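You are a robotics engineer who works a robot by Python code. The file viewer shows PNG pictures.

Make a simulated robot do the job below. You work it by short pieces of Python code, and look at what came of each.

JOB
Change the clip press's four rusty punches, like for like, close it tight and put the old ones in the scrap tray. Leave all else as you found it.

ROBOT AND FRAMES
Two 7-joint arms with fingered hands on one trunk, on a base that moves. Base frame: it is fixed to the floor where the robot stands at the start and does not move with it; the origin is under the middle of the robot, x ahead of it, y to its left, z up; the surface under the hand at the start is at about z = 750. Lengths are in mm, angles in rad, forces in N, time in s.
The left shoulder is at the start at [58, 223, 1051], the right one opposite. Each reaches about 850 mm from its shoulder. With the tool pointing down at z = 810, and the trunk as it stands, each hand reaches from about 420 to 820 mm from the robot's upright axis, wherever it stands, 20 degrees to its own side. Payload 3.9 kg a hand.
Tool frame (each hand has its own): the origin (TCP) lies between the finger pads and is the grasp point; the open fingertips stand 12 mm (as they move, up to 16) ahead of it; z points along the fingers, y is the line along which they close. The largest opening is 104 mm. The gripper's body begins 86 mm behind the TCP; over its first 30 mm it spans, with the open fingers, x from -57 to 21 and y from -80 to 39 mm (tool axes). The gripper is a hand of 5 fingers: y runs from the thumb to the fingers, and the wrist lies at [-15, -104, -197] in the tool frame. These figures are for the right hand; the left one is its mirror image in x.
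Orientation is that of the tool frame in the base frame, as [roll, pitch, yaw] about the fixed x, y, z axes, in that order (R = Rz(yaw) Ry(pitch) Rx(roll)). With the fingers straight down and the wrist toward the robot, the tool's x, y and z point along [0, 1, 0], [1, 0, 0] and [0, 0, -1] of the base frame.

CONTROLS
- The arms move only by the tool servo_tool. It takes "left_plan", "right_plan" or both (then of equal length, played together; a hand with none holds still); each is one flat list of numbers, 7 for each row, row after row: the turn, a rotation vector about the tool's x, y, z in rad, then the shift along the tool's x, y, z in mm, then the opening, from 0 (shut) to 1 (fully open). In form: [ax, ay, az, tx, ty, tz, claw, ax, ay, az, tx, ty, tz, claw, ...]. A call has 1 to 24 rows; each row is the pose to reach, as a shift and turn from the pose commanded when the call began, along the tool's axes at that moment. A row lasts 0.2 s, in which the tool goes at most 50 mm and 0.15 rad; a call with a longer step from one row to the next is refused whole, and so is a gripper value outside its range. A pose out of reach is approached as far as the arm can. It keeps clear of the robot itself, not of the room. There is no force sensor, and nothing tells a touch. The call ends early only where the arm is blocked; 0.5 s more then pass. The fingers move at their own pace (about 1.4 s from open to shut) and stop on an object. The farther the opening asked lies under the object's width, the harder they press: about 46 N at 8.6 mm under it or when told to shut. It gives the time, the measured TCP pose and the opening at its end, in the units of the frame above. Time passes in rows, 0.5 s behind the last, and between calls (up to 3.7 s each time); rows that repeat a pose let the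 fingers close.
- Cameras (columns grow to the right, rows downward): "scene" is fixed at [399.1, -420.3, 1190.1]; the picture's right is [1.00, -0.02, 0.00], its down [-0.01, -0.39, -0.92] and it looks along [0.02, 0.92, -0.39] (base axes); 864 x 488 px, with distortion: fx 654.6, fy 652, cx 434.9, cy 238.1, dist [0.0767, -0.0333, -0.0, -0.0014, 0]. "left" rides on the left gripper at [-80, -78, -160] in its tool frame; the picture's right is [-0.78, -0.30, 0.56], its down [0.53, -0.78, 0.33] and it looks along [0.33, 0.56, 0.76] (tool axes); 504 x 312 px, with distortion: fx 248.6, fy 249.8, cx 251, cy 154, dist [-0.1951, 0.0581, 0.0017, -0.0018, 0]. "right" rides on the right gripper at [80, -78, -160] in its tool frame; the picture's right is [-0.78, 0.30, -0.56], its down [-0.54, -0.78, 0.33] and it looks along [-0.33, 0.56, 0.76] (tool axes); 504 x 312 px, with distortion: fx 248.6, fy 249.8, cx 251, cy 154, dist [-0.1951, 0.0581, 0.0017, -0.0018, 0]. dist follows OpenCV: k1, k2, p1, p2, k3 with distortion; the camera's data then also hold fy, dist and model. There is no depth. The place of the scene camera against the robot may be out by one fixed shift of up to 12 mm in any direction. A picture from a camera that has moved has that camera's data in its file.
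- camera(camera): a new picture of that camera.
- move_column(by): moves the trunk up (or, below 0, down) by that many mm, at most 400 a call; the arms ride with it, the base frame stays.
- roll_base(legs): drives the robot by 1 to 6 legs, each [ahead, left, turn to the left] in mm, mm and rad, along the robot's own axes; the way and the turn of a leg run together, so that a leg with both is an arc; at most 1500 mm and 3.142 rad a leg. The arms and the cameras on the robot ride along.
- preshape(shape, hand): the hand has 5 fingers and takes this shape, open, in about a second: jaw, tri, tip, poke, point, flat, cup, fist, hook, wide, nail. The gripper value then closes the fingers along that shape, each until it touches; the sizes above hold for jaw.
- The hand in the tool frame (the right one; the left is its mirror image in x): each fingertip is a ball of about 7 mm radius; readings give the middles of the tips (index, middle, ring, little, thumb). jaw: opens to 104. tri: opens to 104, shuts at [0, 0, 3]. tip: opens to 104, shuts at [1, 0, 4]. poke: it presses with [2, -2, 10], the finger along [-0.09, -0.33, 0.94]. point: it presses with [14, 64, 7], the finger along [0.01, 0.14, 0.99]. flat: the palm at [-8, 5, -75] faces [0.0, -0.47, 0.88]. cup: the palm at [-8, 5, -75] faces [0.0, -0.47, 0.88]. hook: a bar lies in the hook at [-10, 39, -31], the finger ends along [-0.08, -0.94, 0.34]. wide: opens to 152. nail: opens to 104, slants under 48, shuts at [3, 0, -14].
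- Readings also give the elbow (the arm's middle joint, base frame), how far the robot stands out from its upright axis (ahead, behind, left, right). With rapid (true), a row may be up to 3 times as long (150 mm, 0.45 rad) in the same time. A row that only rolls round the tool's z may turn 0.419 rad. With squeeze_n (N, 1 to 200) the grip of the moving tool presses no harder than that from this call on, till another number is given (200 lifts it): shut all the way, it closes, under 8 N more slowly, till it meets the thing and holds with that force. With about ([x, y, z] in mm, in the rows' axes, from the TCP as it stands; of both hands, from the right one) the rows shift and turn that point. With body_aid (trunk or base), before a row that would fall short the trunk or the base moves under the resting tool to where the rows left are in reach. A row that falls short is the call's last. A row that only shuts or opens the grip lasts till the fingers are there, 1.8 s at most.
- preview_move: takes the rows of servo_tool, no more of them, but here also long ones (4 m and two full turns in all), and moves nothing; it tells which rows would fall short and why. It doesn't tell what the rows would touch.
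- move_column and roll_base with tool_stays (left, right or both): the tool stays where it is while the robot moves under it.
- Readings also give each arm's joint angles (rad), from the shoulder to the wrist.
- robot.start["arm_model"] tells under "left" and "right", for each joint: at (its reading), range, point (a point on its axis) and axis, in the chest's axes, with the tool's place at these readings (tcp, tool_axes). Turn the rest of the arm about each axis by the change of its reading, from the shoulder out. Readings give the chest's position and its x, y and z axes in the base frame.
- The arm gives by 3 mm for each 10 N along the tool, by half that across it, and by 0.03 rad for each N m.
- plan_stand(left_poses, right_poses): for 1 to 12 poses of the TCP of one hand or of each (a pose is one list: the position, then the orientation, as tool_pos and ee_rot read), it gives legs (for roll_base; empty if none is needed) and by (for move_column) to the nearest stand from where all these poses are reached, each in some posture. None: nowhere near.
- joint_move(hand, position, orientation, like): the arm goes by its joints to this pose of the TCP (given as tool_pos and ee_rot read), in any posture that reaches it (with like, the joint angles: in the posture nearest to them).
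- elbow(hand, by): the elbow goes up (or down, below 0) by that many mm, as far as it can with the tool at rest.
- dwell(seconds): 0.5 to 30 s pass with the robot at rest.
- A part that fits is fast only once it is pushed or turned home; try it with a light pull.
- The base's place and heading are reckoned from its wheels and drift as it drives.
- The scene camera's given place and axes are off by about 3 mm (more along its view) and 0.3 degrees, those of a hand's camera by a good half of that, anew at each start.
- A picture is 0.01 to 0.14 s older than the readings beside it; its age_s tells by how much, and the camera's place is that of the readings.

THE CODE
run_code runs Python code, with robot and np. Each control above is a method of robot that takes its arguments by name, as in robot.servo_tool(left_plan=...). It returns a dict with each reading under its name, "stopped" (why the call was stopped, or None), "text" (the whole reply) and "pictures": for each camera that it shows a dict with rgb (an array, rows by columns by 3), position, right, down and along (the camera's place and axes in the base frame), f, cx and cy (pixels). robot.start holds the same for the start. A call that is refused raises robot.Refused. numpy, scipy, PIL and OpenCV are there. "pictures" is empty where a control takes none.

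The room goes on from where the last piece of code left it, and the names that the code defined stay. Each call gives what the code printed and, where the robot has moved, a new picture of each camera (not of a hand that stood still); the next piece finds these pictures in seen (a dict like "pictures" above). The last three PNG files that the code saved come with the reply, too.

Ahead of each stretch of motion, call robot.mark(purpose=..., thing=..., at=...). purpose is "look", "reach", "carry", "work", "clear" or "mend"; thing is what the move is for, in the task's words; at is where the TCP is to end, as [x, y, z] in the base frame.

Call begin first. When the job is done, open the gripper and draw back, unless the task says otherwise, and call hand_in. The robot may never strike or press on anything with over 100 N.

Request:
begin()

```text
The code runs in /workdir/runs/start0.
time_s: 0.0
left_tool_pos: [316.9, 396.3, 1084.4]
left_ee_rot: [3.14, 0.0, 1.571]
left_gripper_width: 103.6
left_shape: jaw
left_fingertips: [[-5.5, 57.8, 3.3], [11.7, 59.2, 4.2], [28.1, 59.0, 0.5], [43.4, 56.3, -19.5], [0.3, -58.2, 1.7]]
left_joint angles: [1.267, 1.742, -0.223, 2.154, 1.829, -1.681, 0.541]
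left_elbow: [20.0, 548.2, 1090.7]
right_tool_pos: [434.2, 43.2, 1049.9]
right_ee_rot: [-3.139, 0.0, 1.571]
right_gripper_width: 103.7
right_shape: jaw
right_fingertips: [[5.0, 58.8, 3.4], [-11.9, 59.0, 4.6], [-28.0, 59.7, 0.1], [-42.2, 56.6, -19.6], [-0.9, -59.0, 1.6]]
right_joint angles: [2.258, 0.222, -1.456, 1.824, -1.667, 1.684, -1.552]
right_elbow: [336.6, -277.7, 1214.4]
trunk travel left (down, up): [-175.0, 216.0]
robot x, y, heading: [0.8, 1.5, -0.004]
stands out: [510.0, 424.0, 621.0, 328.0]
chest position: [18.2, 2.5, 1056.2]
chest axes: [[0.9859, -0.0003, -0.1672], [0.0, 1.0, -0.002], [0.1672, 0.002, 0.9859]]
at 0 s; pictures: scene, right, left
```

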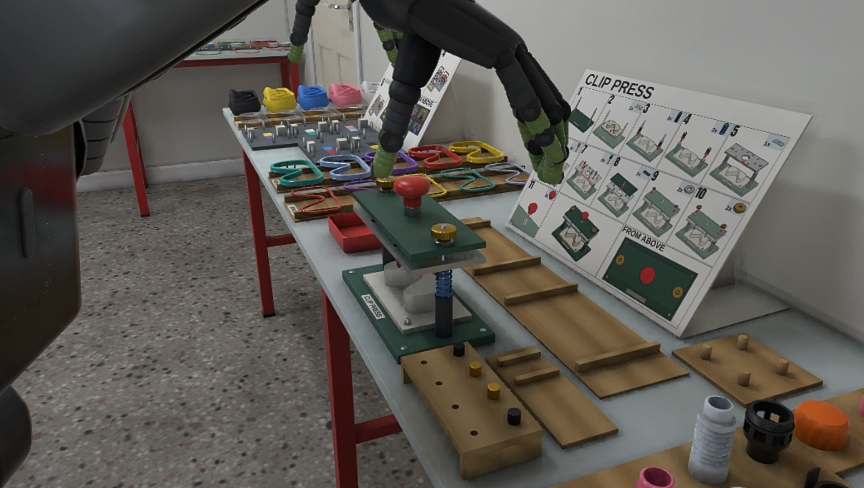

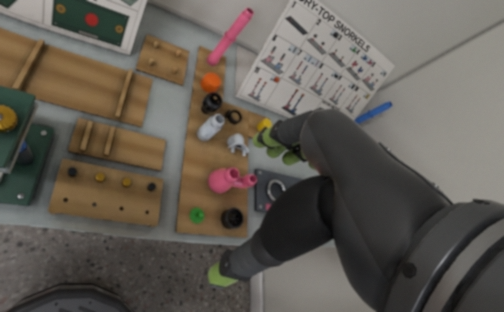

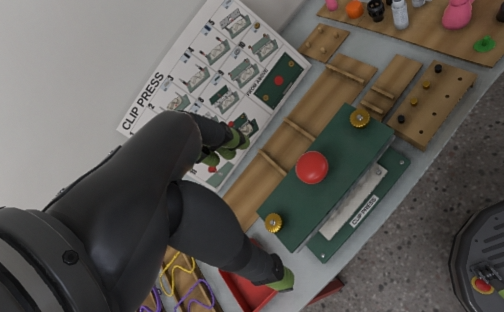

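```python
from PIL import Image
import cv2, json
print(robot.start.keys())
P=robot.start['pictures']
for k,v in P.items():
    print(k,{kk:(vv if kk!='rgb' else vv.shape) for kk,vv in v.items()})
def crop(img,box,s,name):
    im=Image.fromarray(np.asarray(img).astype(np.uint8)).crop(box)
    im=im.resize((int(im.width*s),int(im.height*s)),Image.LANCZOS); im.save(name)
crop(P['scene']['rgb'],(495,55,825,345),4.5,'poster.png')
crop(P['scene']['rgb'],(320,160,700,488),4,'press.png')
crop(P['left']['rgb'],(180,0,504,312),4,'left.png')
print(robot.start['arm_model'])
print([m for m in dir(robot) if not m.startswith('_')])
```

```text
dict_keys(['stopped', 'text', 'time_s', 'left_tool_pos', 'left_ee_rot', 'left_gripper_width', 'left_shape', 'left_fingertips', 'left_joint angles', 'left_elbow', 'right_tool_pos', 'right_ee_rot', 'right_gripper_width', 'right_shape', 'right_fingertips', 'right_joint angles', 'right_elbow', 'trunk travel left (down, up)', 'robot x, y, heading', 'stands out', 'chest position', 'chest axes', 'pictures', 'arm_model'])
scene {'position': array([ 399.1, -420.3, 1190.1]), 'right': array([ 0.9997, -0.0242,  0.    ]), 'down': array([-0.0094, -0.3871, -0.922 ]), 'along': array([ 0.0223,  0.9217, -0.3873]), 'f': 654.6, 'cx': 434.9, 'cy': 238.1, 'fy': 652.0, 'dist': array([ 0.0767, -0.0333, -0.    , -0.0014,  0.    ]), 'model': 'radial', 'age_s': 0.131, 'rgb': (488, 864, 3)}
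right {'position': array([ 357.4,  123.2, 1210.4]), 'right': array([ 0.2969, -0.7757,  0.5569]), 'down': array([-0.7769, -0.5353, -0.3315]), 'along': array([ 0.5553, -0.3342, -0.7616]), 'f': 248.6, 'cx': 251.0, 'cy': 154.0, 'fy': 249.8, 'dist': array([-0.1951,  0.0581,  0.0017, -0.0018,  0.    ]), 'model': 'radial', 'age_s': 0.111, 'rgb': (312, 504, 3)}
left {'position': array([ 237.9,  316.4, 1243.9]), 'right': array([-0.2971, -0.776 , -0.5563]), 'down': array([-0.7768,  0.5353, -0.3319]), 'along': array([ 0.5553,  0.3335, -0.7617]), 'f': 248.6, 'cx': 251.0, 'cy': 154.0, 'fy': 249.8, 'dist': array([-0.1951,  0.0581,  0.0017, -0.0018,  0.    ]), 'model': 'radial', 'age_s': 0.112, 'rgb': (312, 504, 3)}
{'left': {'at': [1.26763, 1.74131, -0.22393, 2.15391, 1.82911, -1.68023, 0.54018], 'range': [[-1.15192, 2.96706], [-0.40143, 2.56563], [-2.56563, 2.56563], [0.03491, 2.51327], [-2.86234, 2.86234], [-2.00713, 2.00713], [-3.00197, 3.00197]], 'point': [[39.2, 151.4, 0.8], [39.2, 220.9, 1.0], [23.2, 317.8, 6.1], [-4.0, 544.4, 35.5], [47.7, 511.7, 113.0], [151.8, 406.4, 255.7], [191.8, 406.5, 217.9]], 'axis': [[0.0003, -1.0, -0.002], [0.2979, -0.0018, 0.9546], [0.1623, -0.9853, -0.0525], [0.8511, 0.1667, -0.4979], [-0.5062, 0.5123, -0.6937], [-0.3522, -0.8571, -0.376], [-0.7272, -0.0022, 0.6864]], 'slides': [False, False, False, False, False, False, False], 'tcp': [287.9, 391.9, 78.7], 'tool_axes': [[-0.001, 1.0, 0.0022], [0.9858, 0.0006, 0.1677], [0.1677, 0.0024, -0.9858]]}, 'right': {'at': [2.25915, 0.22148, -1.45578, 1.82387, -1.66696, 1.68407, -1.55142], 'range': [[-1.15192, 2.96706], [-0.40143, 2.56563], [-2.56563, 2.56563], [0.03491, 2.51327], [-2.86234, 2.86234], [-2.00713, 2.00713], [-3.00197, 3.00197]], 'point': [[39.3, -155.7, 0.2], [39.3, -225.2, 0.1], [113.3, -246.9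, 61.0], [287.9, -278.1, 207.7], [293.7, -181.4, 227.3], [273.8, 22.8, 241.0], [313.8, 22.9, 203.2]], 'axis': [[0.0003, -1.0, -0.002], [0.6357, 0.0018, -0.7719], [0.7531, -0.2207, 0.6198], [-0.6509, -0.1136, 0.7506], [-0.0964, 0.9931, 0.0667], [-0.687, -0.0179, -0.7264], [0.7265, 0.0029, -0.6872]], 'slides': [False, False, False, False, False, False, False], 'tcp': [409.7, 38.5, 64.0], 'tool_axes': [[-0.0011, 1.0, 0.0031], [0.986, 0.0005, 0.1667], [0.1666, 0.0032, -0.986]]}}
['Refused', 'start']
at 0 s; pictures: poster.png, press.png, left.png
```

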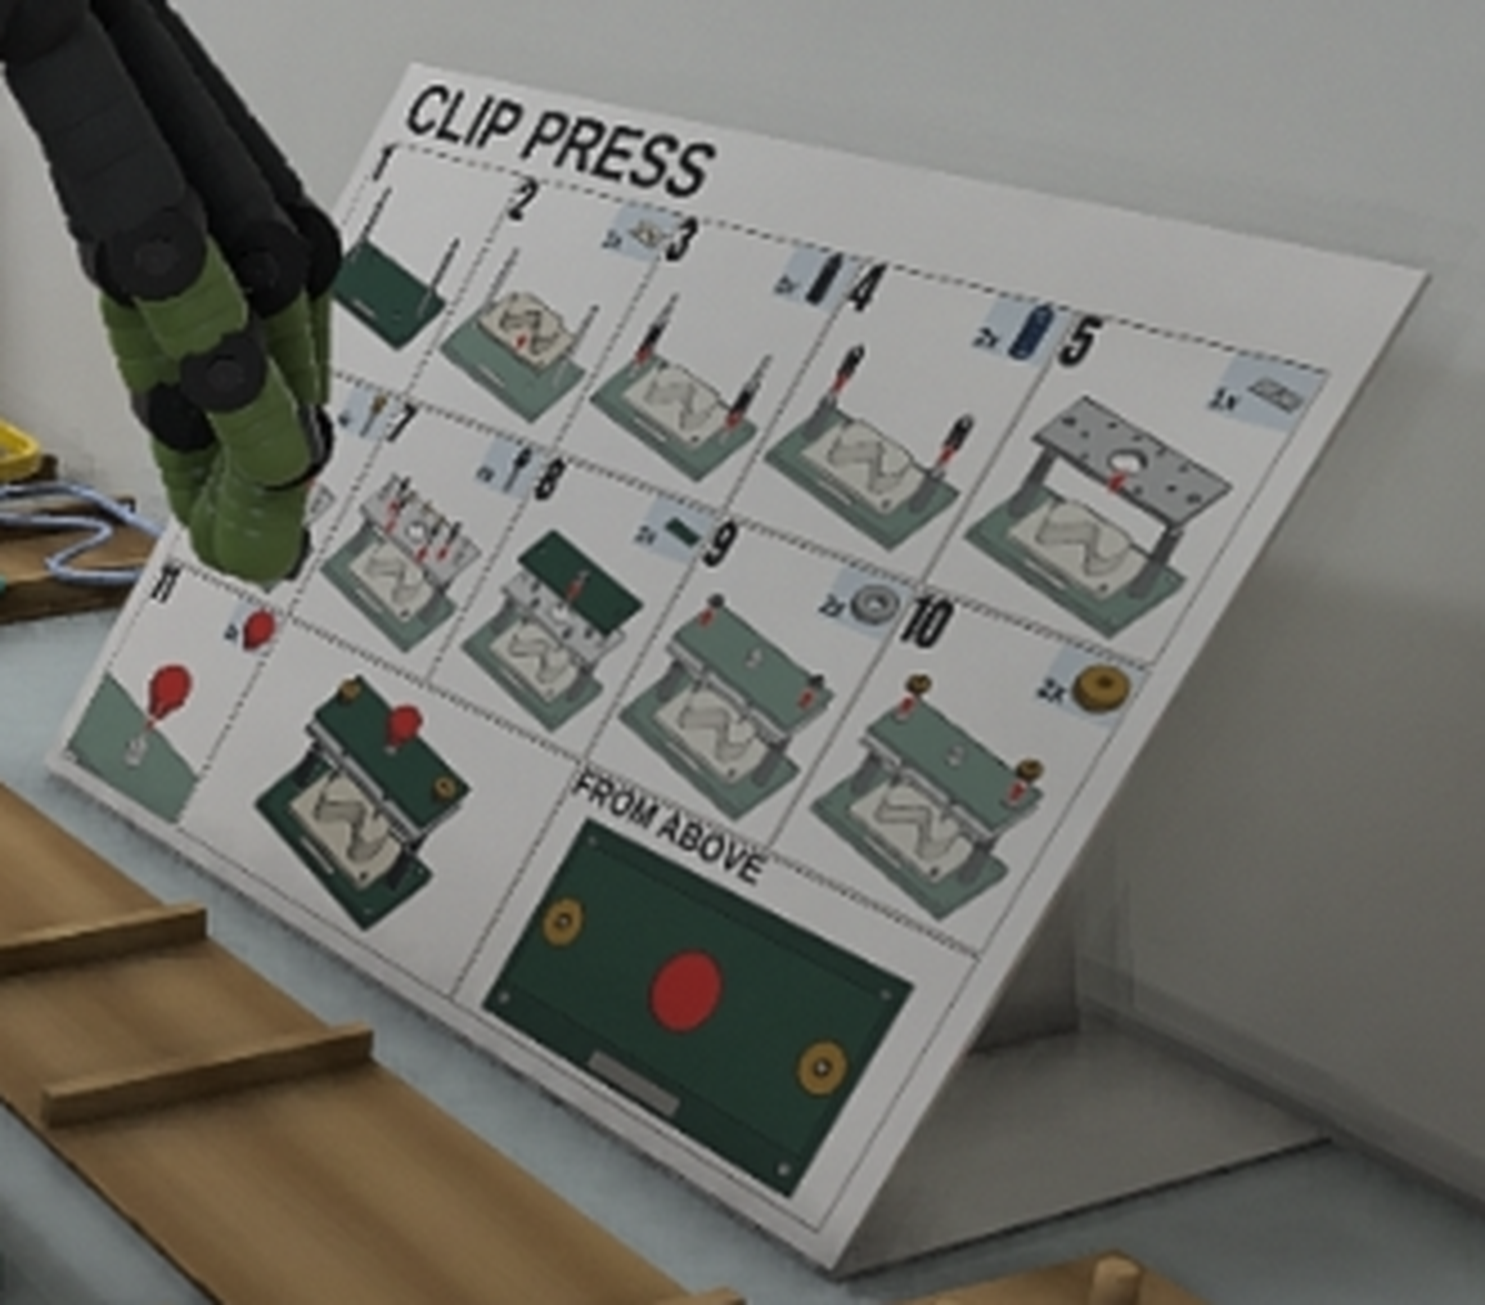

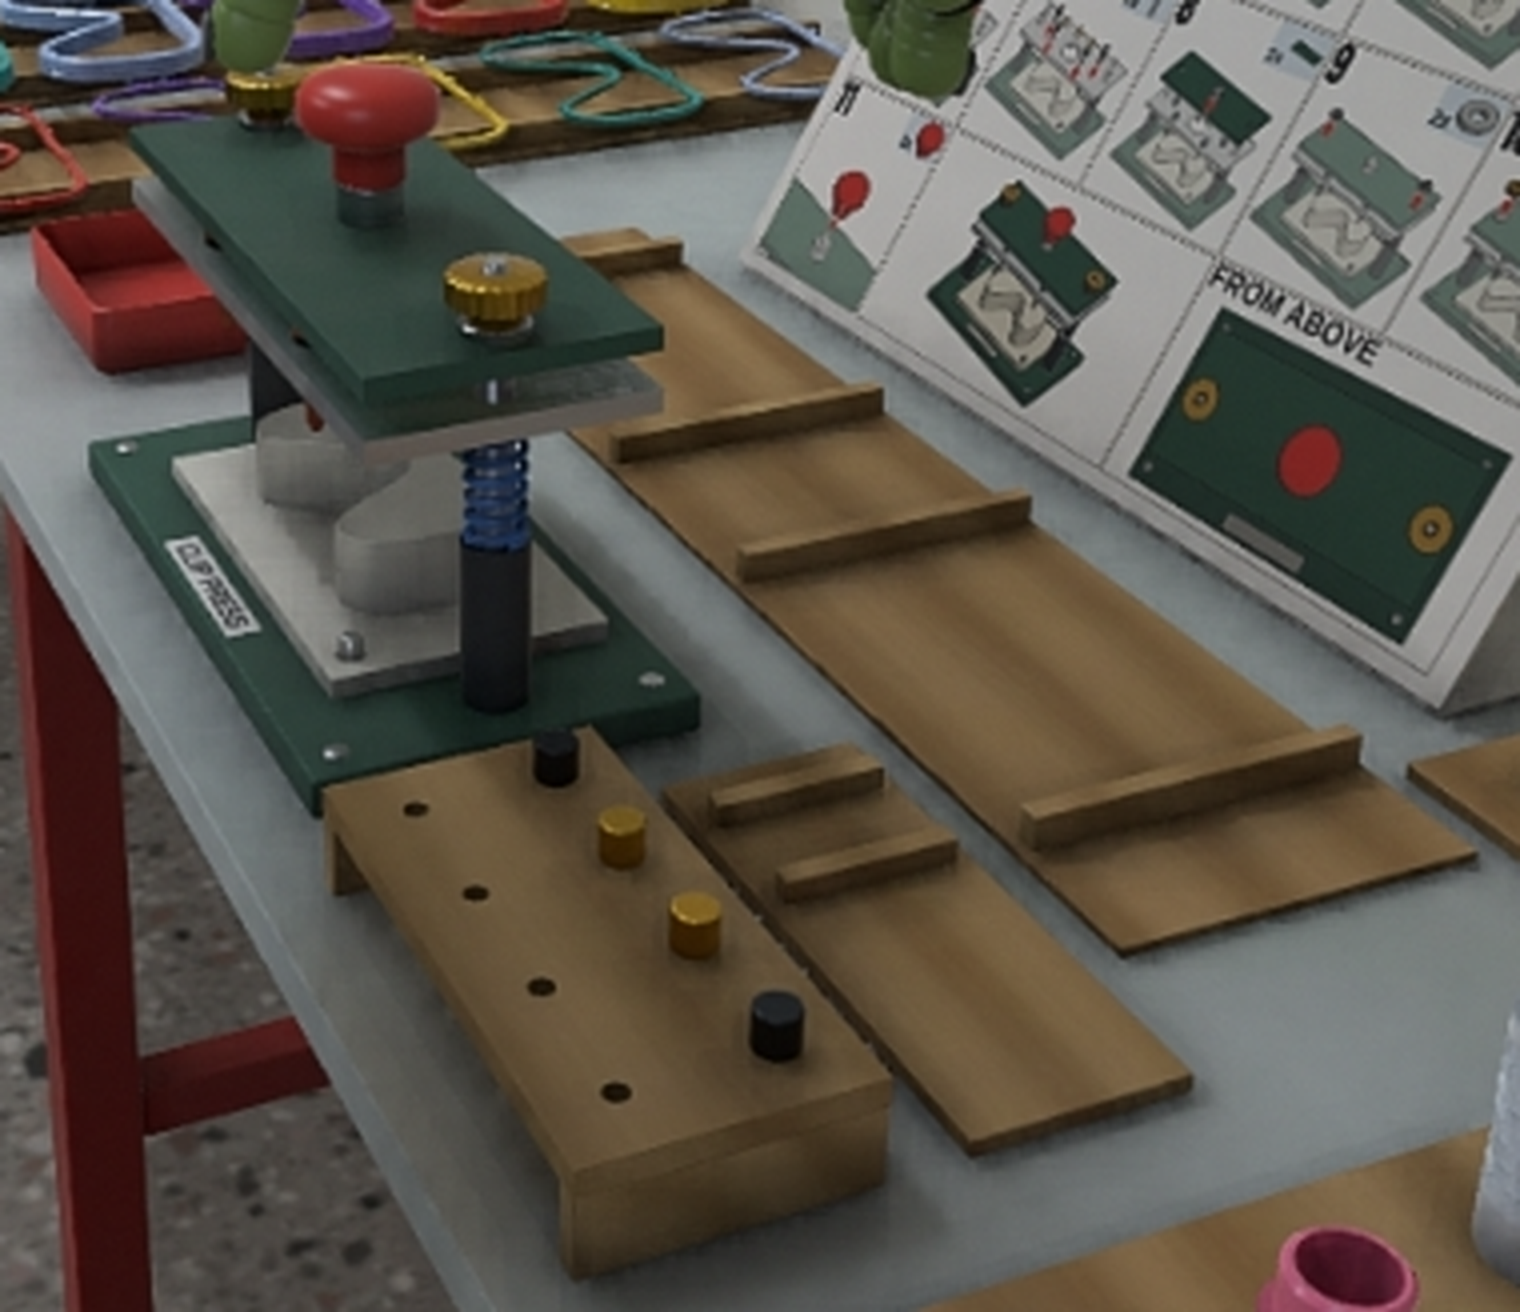

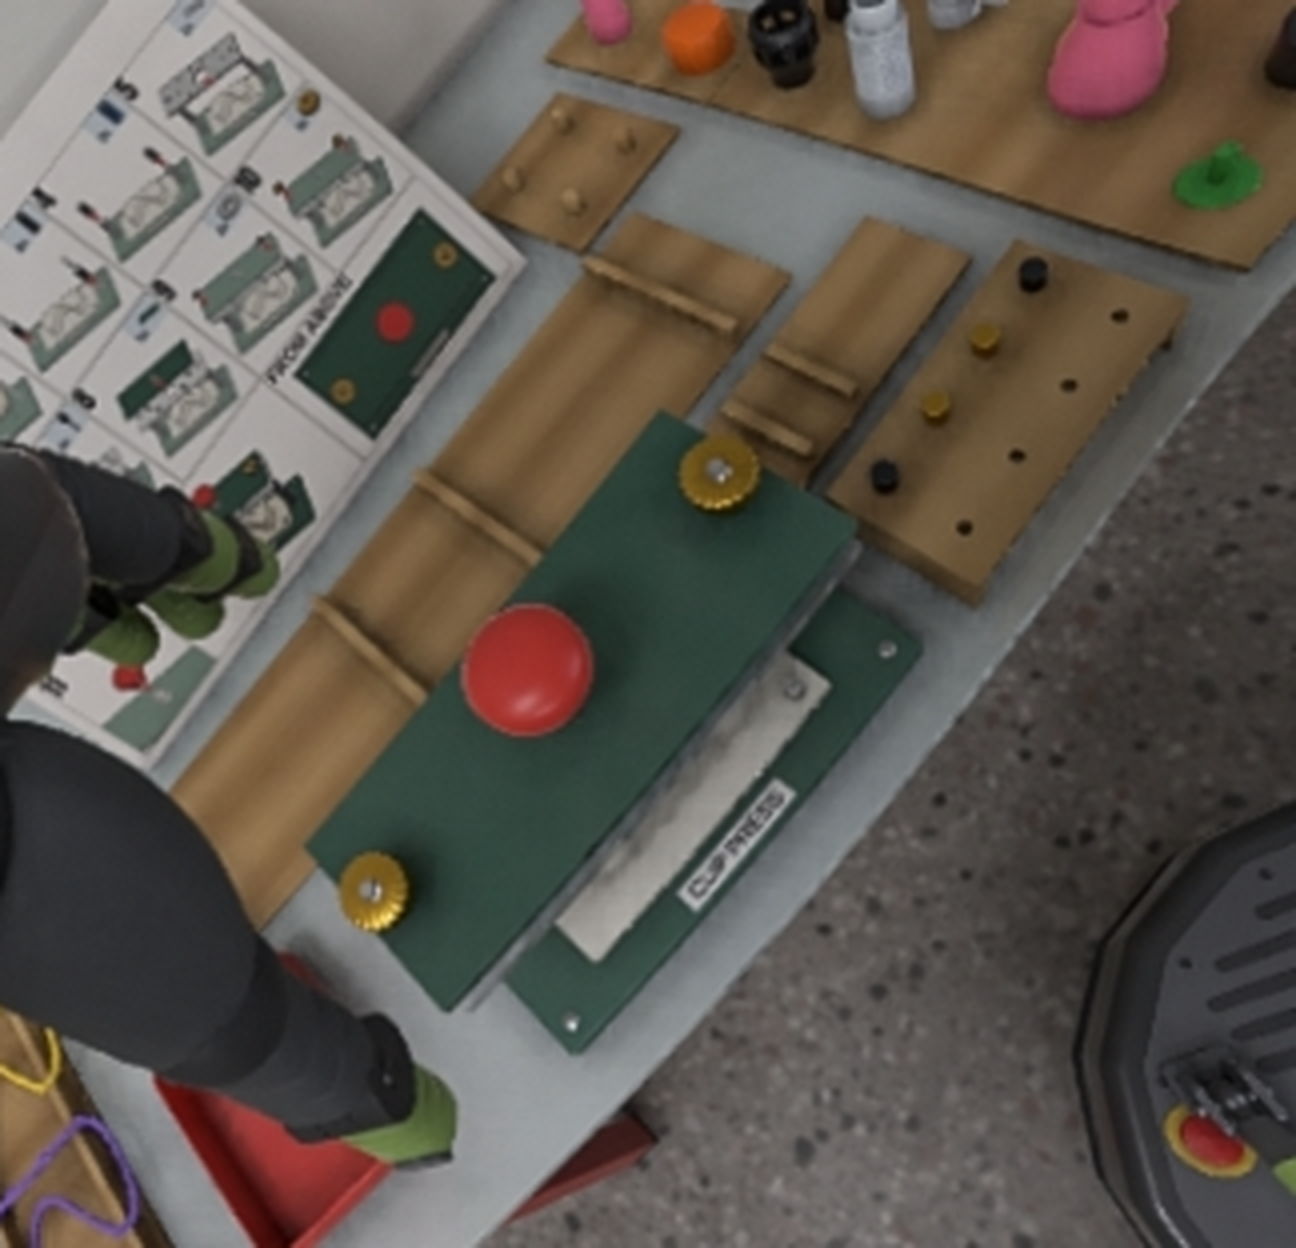

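```python
from scipy.spatial.transform import Rotation as Rot
from scipy.optimize import least_squares
def cam_K(c): return np.array([[c['f'],0,c['cx']],[0,c['fy'],c['cy']],[0,0,1.]])
def cam_R(c): return np.array([c['right'],c['down'],c['along']],float)
def ray(c,uv):
    p=cv2.undistortPointsIter(np.array([[uv]],float),cam_K(c),np.array(c['dist'],float),None,None,(cv2.TERM_CRITERIA_COUNT|cv2.TERM_CRITERIA_EPS,100,1e-9))[0,0]
    d=cam_R(c).T@np.array([p[0],p[1],1.]); return np.array(c['position'],float),d/np.linalg.norm(d)
def proj(c,X):
    X=np.atleast_2d(np.array(X,float)); Y=(X-c['position'])@cam_R(c).T
    p,_=cv2.projectPoints(Y.reshape(-1,1,3),np.zeros(3),np.zeros(3),cam_K(c),np.array(c['dist'],float))
    p=p[:,0]; return p[0] if len(p)==1 else p
def onz(c,uv,z):
    o,d=ray(c,uv); return o+d*(z-o[2])/d[2]
def tri(obs):
    A=np.zeros((3,3));b=np.zeros(3);rs=[]
    for c,uv in obs:
        o,d=ray(c,uv);M=np.eye(3)-np.outer(d,d);A+=M;b+=M@o;rs.append((o,M))
    X=np.linalg.solve(A,b); return X,[round(float(np.linalg.norm(M@(X-o))),1) for o,M in rs]
def zoom(c,box,s,name,grid=10,pts=None,gain=1.0,gamma=1.0):
    img=c['rgb'] if isinstance(c,dict) else c
    a=np.asarray(img).astype(float)/255
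    a=np.clip((a*gain),0,1)**gamma
    im=Image.fromarray((a*255).astype(np.uint8)).crop(box)
    im=im.resize((int(im.width*s),int(im.height*s)),Image.BICUBIC)
    from PIL import ImageDraw
    d=ImageDraw.Draw(im)
    if grid:
        for x in range((box[0]//grid+1)*grid,box[2],grid):
            X=(x-box[0]+.5)*s; d.line([(X,0),(X,8)],fill=(255,255,0)); d.text((X+2,8),str(x),fill=(255,255,0))
        for y in range((box[1]//grid+1)*grid,box[3],grid):
            Y=(y-box[1]+.5)*s; d.line([(0,Y),(8,Y)],fill=(255,255,0)); d.text((10,Y-5),str(y),fill=(255,255,0))
    if pts is not None:
        for p in np.atleast_2d(pts):
            X=(p[0]-box[0]+.5)*s;Y=(p[1]-box[1]+.5)*s
            d.ellipse([X-1.5,Y-1.5,X+1.5,Y+1.5],fill=(0,255,255))
    im.save(name)
np.set_printoptions(precision=2,suppress=True,linewidth=160)
S0,L0,R0=P['scene'],P['left'],P['right']
zoom(S0,(340,165,500,290),9,'a.png',gamma=0.7)
zoom(R0,(0,0,220,240),6,'b.png',gamma=0.8)
zoom(S0,(500,120,680,260),8,'c.png')
```

```text
at 0 s; pictures: a.png, b.png, c.png
```

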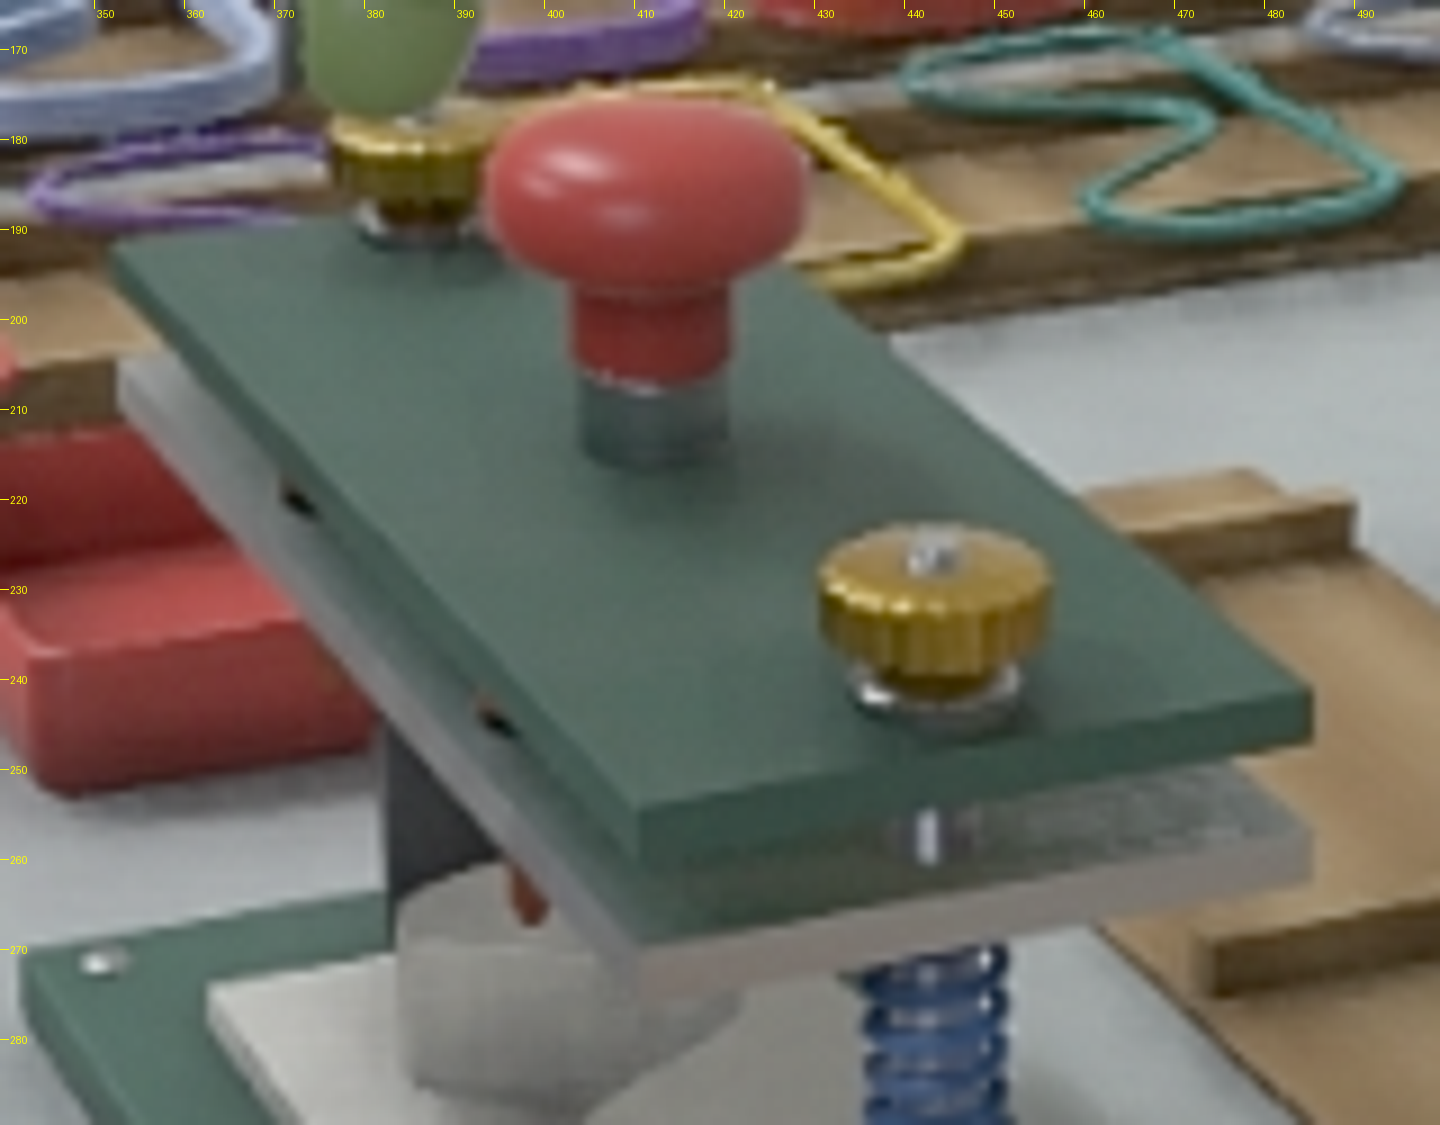

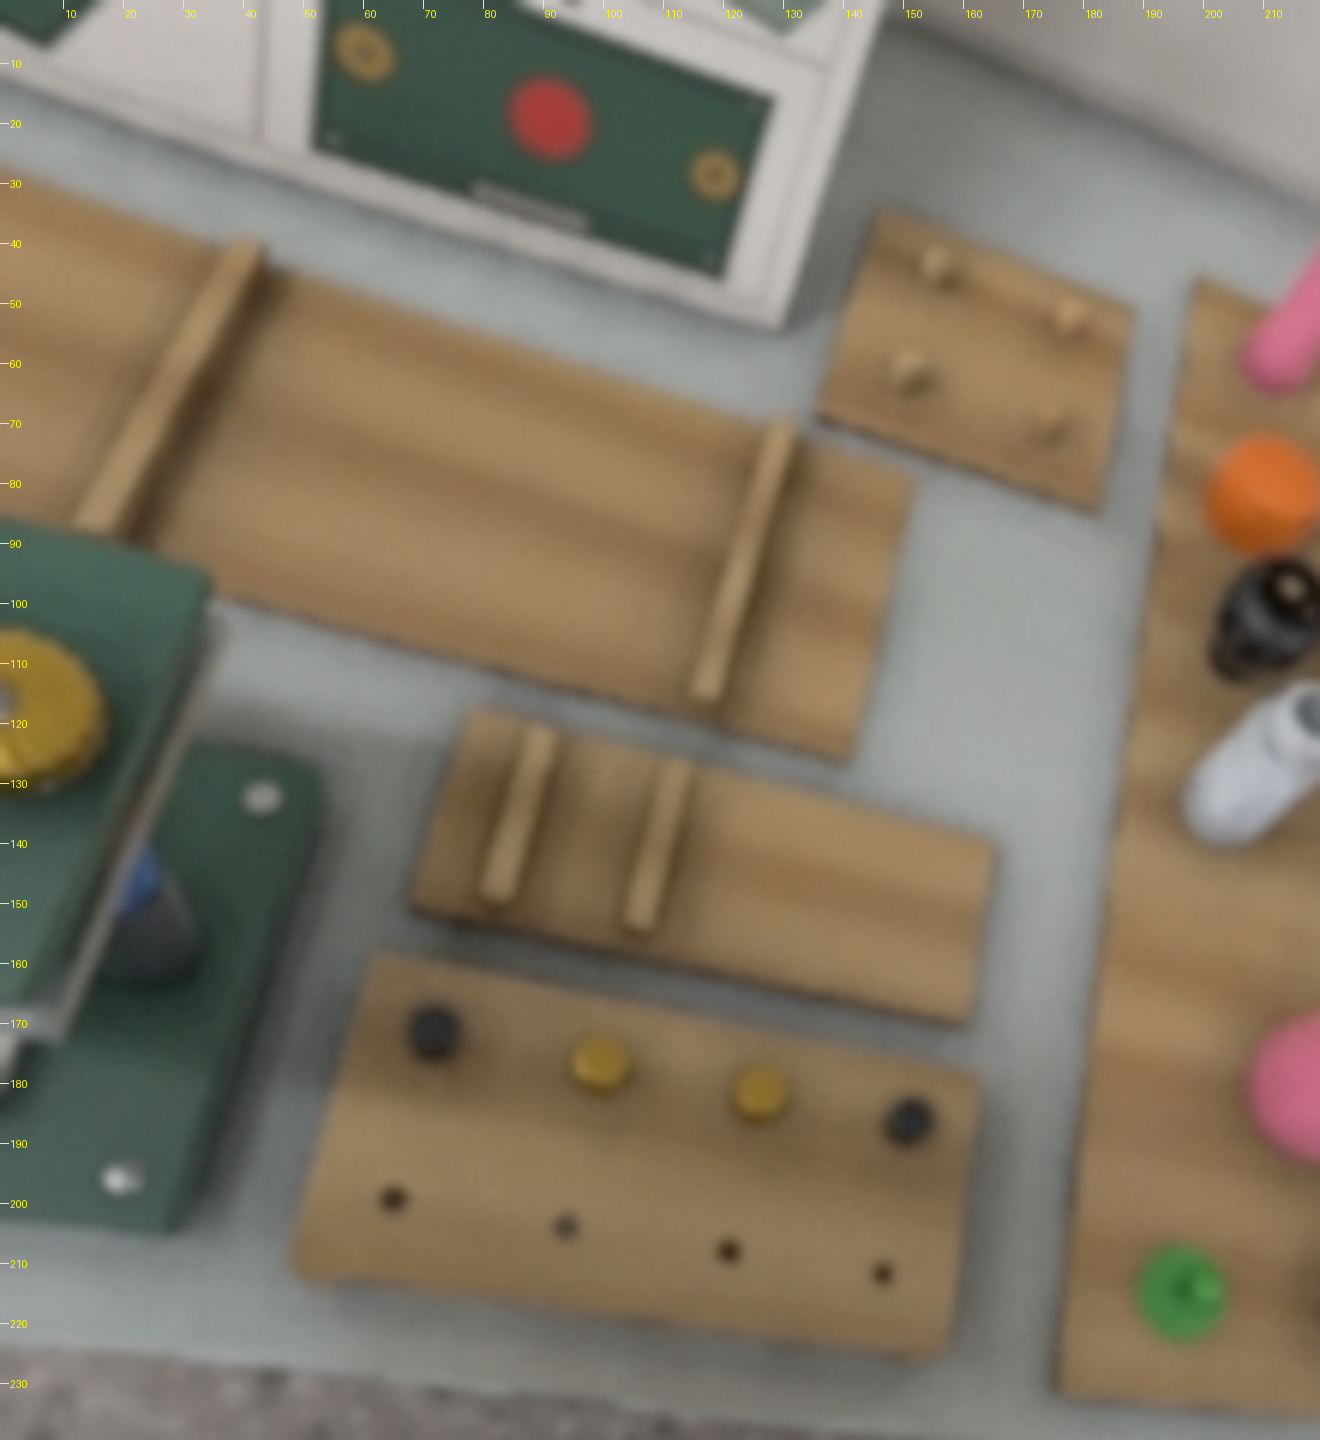

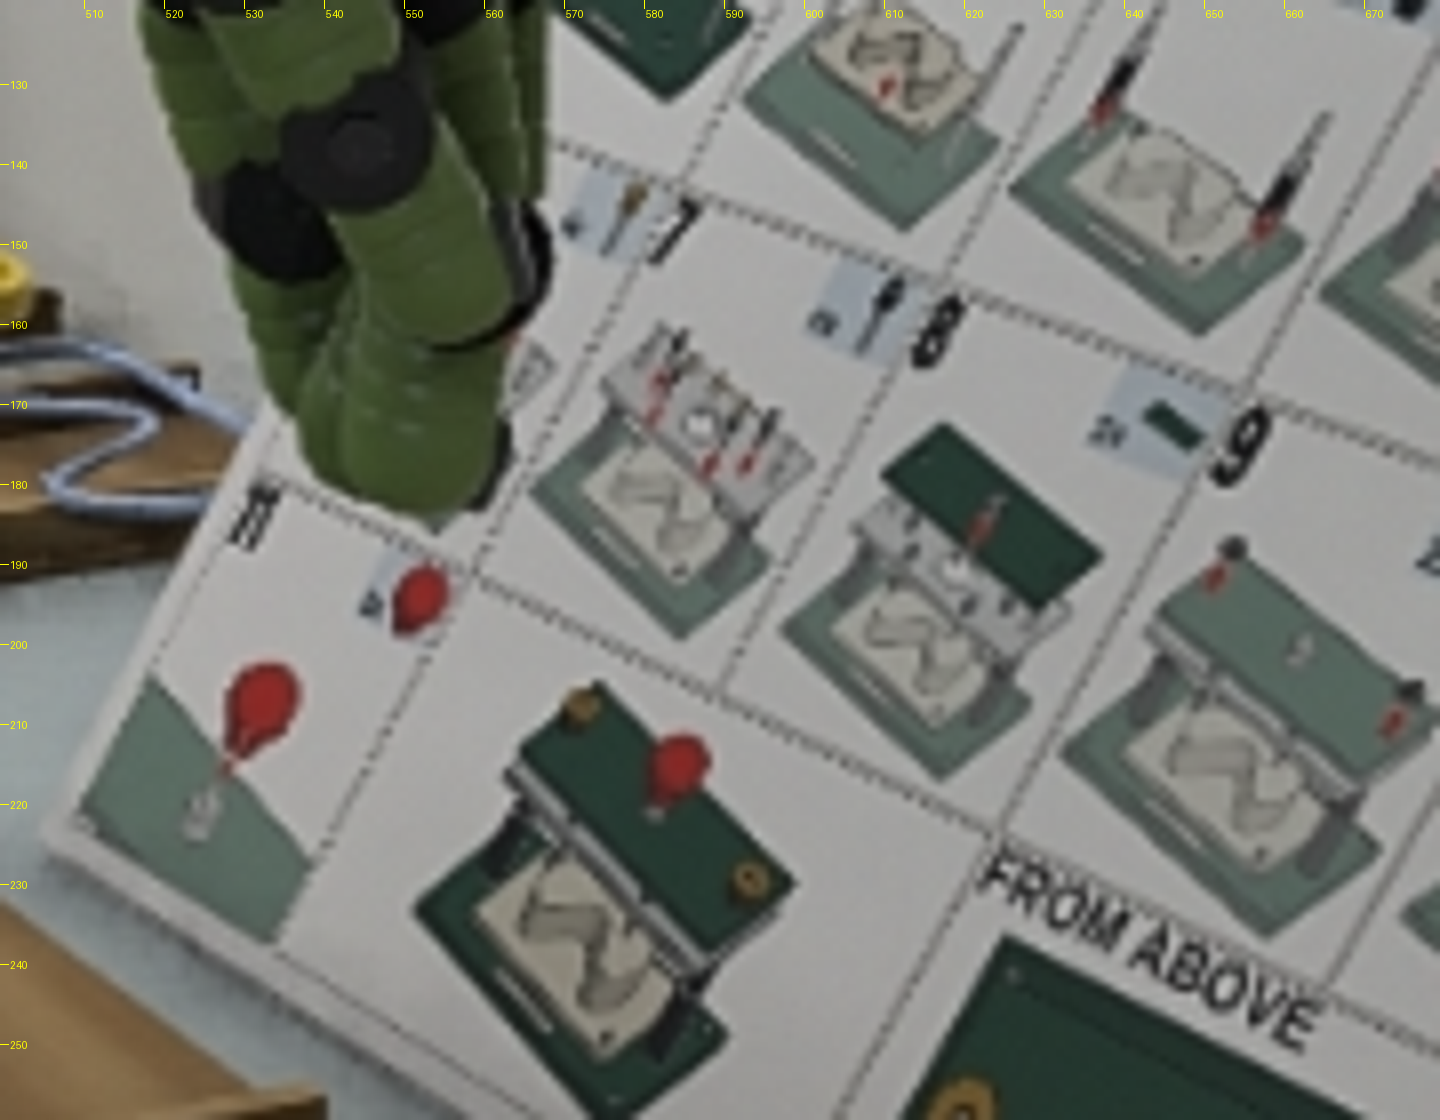

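```python
zoom(L0,(245,90,415,270),8,'a.png')
zoom(L0,(290,15,485,160),7.5,'b.png')
zoom(S0,(385,310,700,488),5,'c.png')
```

```text
at 0 s; pictures: a.png, b.png, c.png
```

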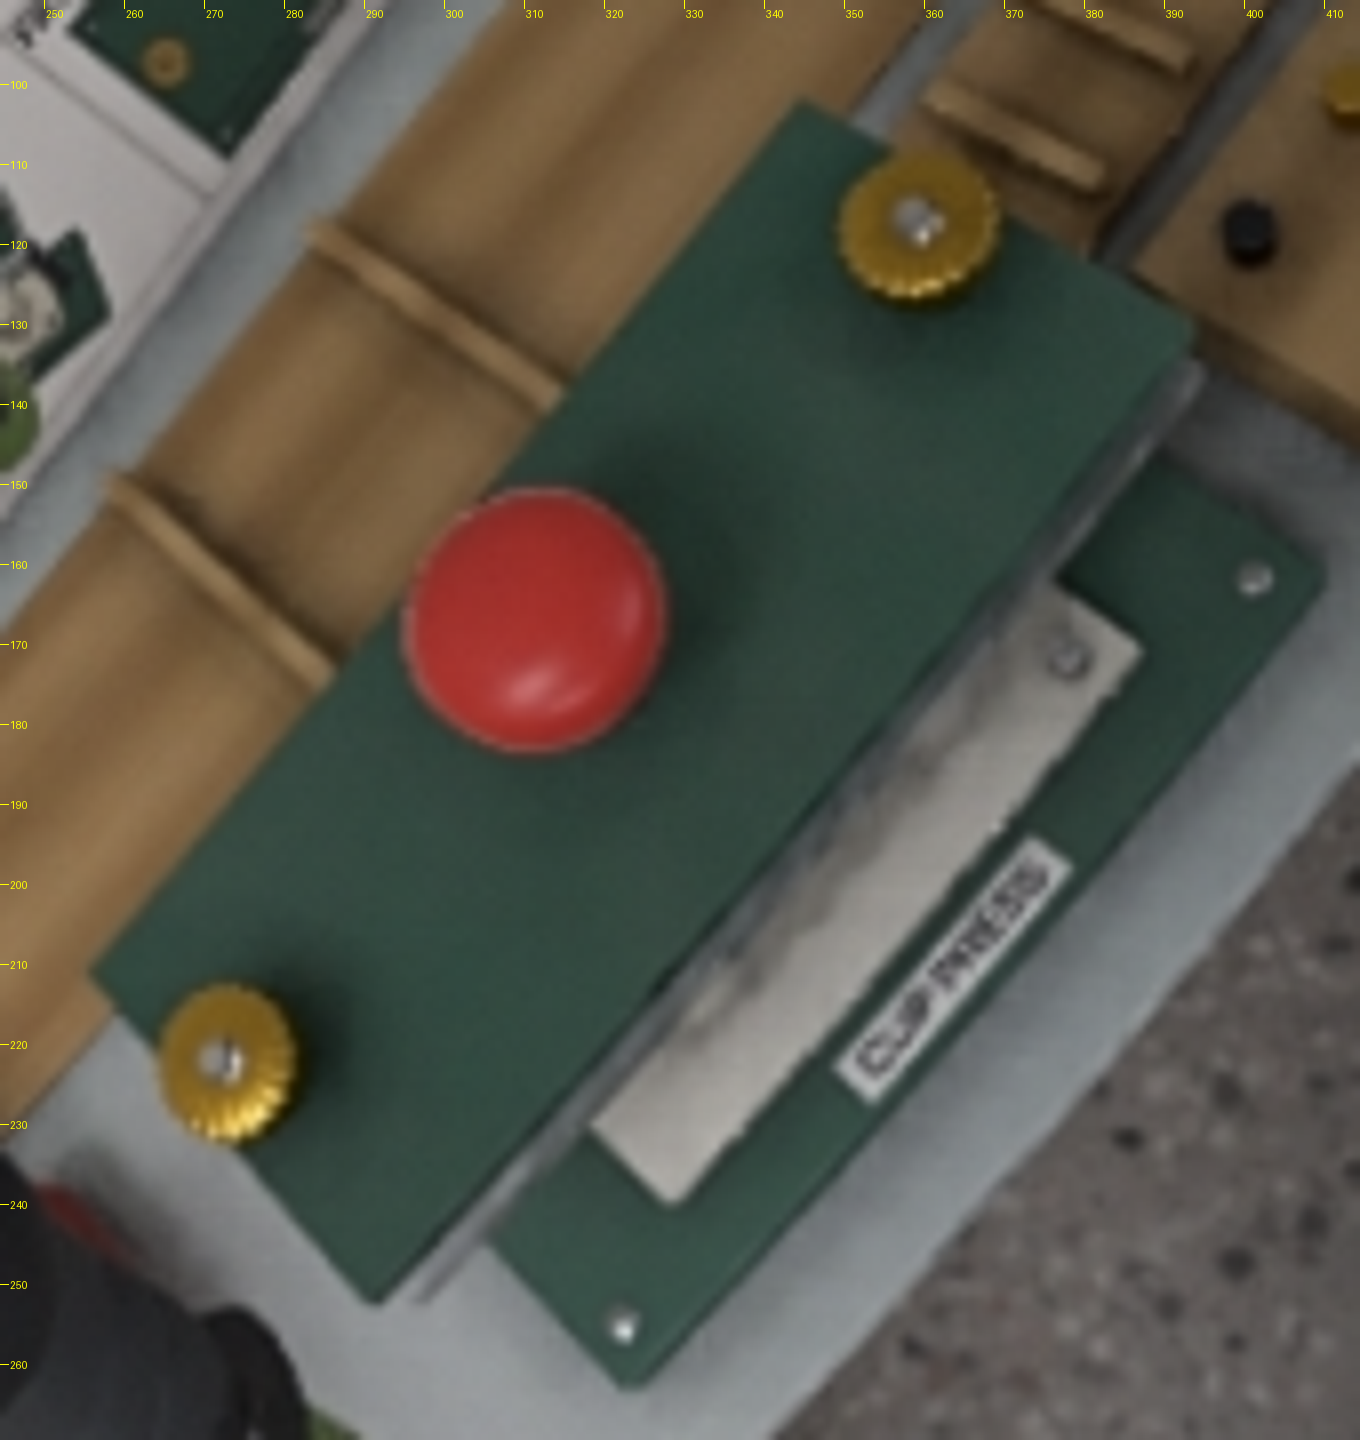

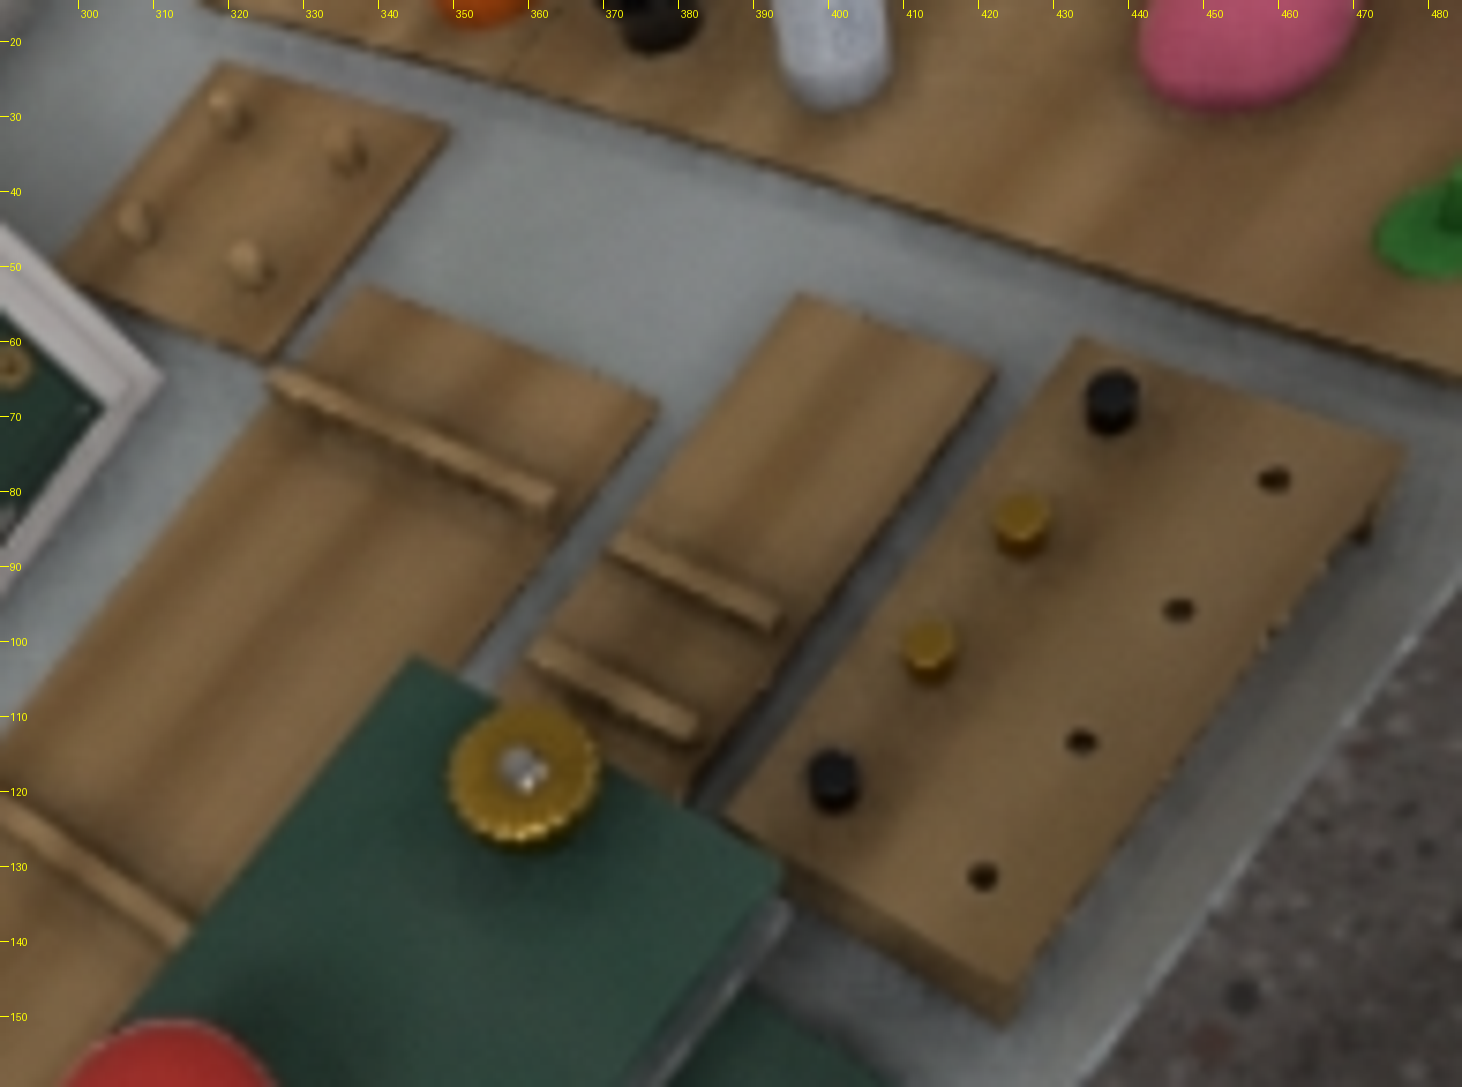

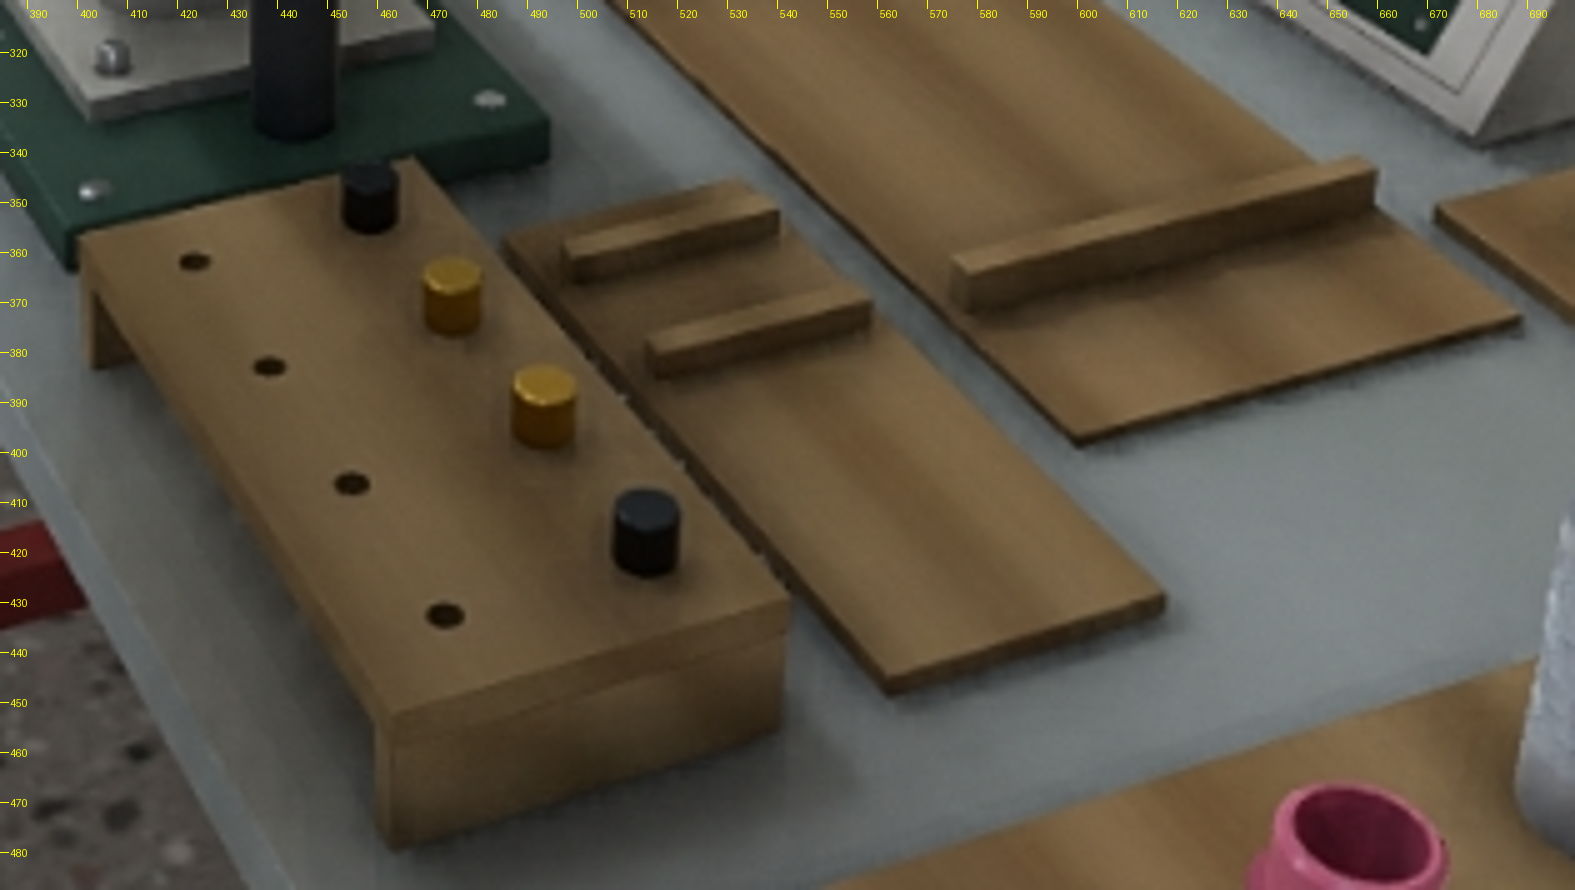

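```python
def Z(box0,s): return lambda X,Y:(box0[0]+X/s-.5,box0[1]+Y/s-.5)
la=Z((245,90),8); lb=Z((290,15),7.5); sa=Z((340,165),9); sc=Z((385,310),5); rb=Z((0,0),6)
obs={
'topFR':[('L0',la(1195,322)),('S',sa(640,808))],
'topBR':[('L0',la(803,98)),('S',sa(1312,690)),('R0',rb(212,575))],
'topFL':[('L0',la(375,1305)),('S',sa(110,248))],
'studR':[('L0',la(915,218)),('S',sa(935,540))],
'studL':[('L0',la(220,1060)),('S',sa(412,118))],
'knob':[('L0',la(535,620)),('S',sa(647,192))],
'scrFL':[('L0',la(623,1325)),('S',sa(105,960))],
'scrFR':[('L0',la(1254,578)),('S',sc(94,190)),('R0',rb(122,1179))],
'scrBR':[('S',sc(490,99)),('R0',rb(262,797))],
'dieFL':[('L0',la(670,1205)),('S',sa(208,988))],
'dieFR':[('L0',la(1143,650)),('S',sc(90,103))],
'sb1':[('L0',lb(997,370)),('S',sc(886,683)),('R0',rb(968,1022))],
'sb2':[('L0',lb(800,293)),('S',sc(1165,597)),('R0',rb(997,845))],
'lb1':[('L0',lb(659,402)),('S',sc(1080,438)),('R0',rb(850,762))],
'lb2':[('L0',lb(366,285)),('S',sc(1521,317)),('R0',rb(917,480))],
}
for i,(a,b,c) in enumerate(zip([(194,261),(269,366),(352,484),(445,615)],[(983,877),(1081,741),(1179,609),(1274,479)],[(393,1199),(566,1227),(729,1251),(882,1273)])):
    obs['hole%d'%i]=[('S',sc(*a)),('L0',lb(*b)),('R0',rb(*c))]
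for i,(a,b,c) in enumerate(zip([(369,179),(452,274),(544,384),(646,508)],[(832,773),(928,645),(1020,517),(1111,394)],[(433,1030),(601,1063),(761,1092),(911,1120)])):
    obs['new%d'%i]=[('S',sc(*a)),('L0',lb(*b)),('R0',rb(*c))]
C={'S':S0,'L0':L0,'R0':R0}
for k,o in obs.items():
    X,r=tri([(C[c],uv) for c,uv in o]); 
    s=''
    if len(o)==3:
        s=str(tri([(C[c],uv) for c,uv in o if c!='S']))
    print(k,X,r,s)
```

```text
topFR [387.99 249.15 889.3 ] [0.1, 0.1] 
topBR [476.49 280.33 890.12] [2.1, 1.9, 3.5] (array([481.32, 281.52, 882.08]), [1.1, 1.1])
topFL [303.61 466.37 890.31] [1.2, 1.2] 
studR [425.35 281.01 912.07] [0.6, 0.6] 
studL [352.22 468.8  911.22] [1.9, 1.9] 
knob [388.94 374.92 929.02] [0.6, 0.6] 
scrFL [297.09 461.29 767.73] [1.0, 1.0] 
scrFR [379.72 249.78 766.54] [1.2, 2.1, 3.0] (array([381.91, 250.14, 759.58]), [1.2, 1.2])
scrBR [477.17 283.76 771.19] [2.1, 2.1] 
dieFL [316.17 437.29 774.06] [1.1, 1.1] 
dieFR [376.22 281.06 772.42] [0.0, 0.0] 
sb1 [535.05  86.99 756.47] [2.3, 1.0, 3.1] (array([539.48,  84.73, 748.39]), [2.1, 2.1])
sb2 [594.24 109.04 757.88] [2.0, 0.7, 1.9] (array([599.17, 107.12, 749.7 ]), [1.1, 1.1])
lb1 [591.6  163.   756.24] [1.6, 0.6, 1.6] (array([595.3 , 162.2 , 749.99]), [1.0, 1.0])
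lb2 [700.78 204.16 757.13] [2.3, 1.7, 1.2] (array([705.27, 203.84, 750.61]), [1.1, 1.1])
hole0 [403.16 192.47 784.14] [2.0, 1.6, 3.4] (array([405.87, 191.96, 776.51]), [1.7, 1.7])
hole1 [418.27 153.18 784.2 ] [1.7, 1.5, 3.0] (array([420.96, 152.11, 777.05]), [1.5, 1.5])
hole2 [433.23 113.93 784.02] [1.4, 1.7, 3.0] (array([435.69, 112.51, 777.91]), [1.9, 1.9])
hole3 [448.22  75.09 783.77] [1.0, 1.7, 2.7] (array([450.36,  73.49, 778.71]), [1.9, 1.9])
new0 [442.1  207.02 795.41] [1.7, 1.6, 3.1] (array([445.41, 206.72, 787.65]), [1.3, 1.3])
new1 [456.88 168.19 795.79] [1.3, 2.1, 3.0] (array([460.52, 167.07, 786.82]), [1.4, 1.4])
new2 [472.06 129.2  795.71] [1.0, 2.0, 2.8] (array([475.61, 127.5 , 787.55]), [1.5, 1.5])
new3 [486.88  90.33 795.22] [0.7, 2.1, 2.4] (array([490.04,  88.24, 788.1 ]), [1.6, 1.6])
at 0 s; pictures: none, as the robot has not moved
```

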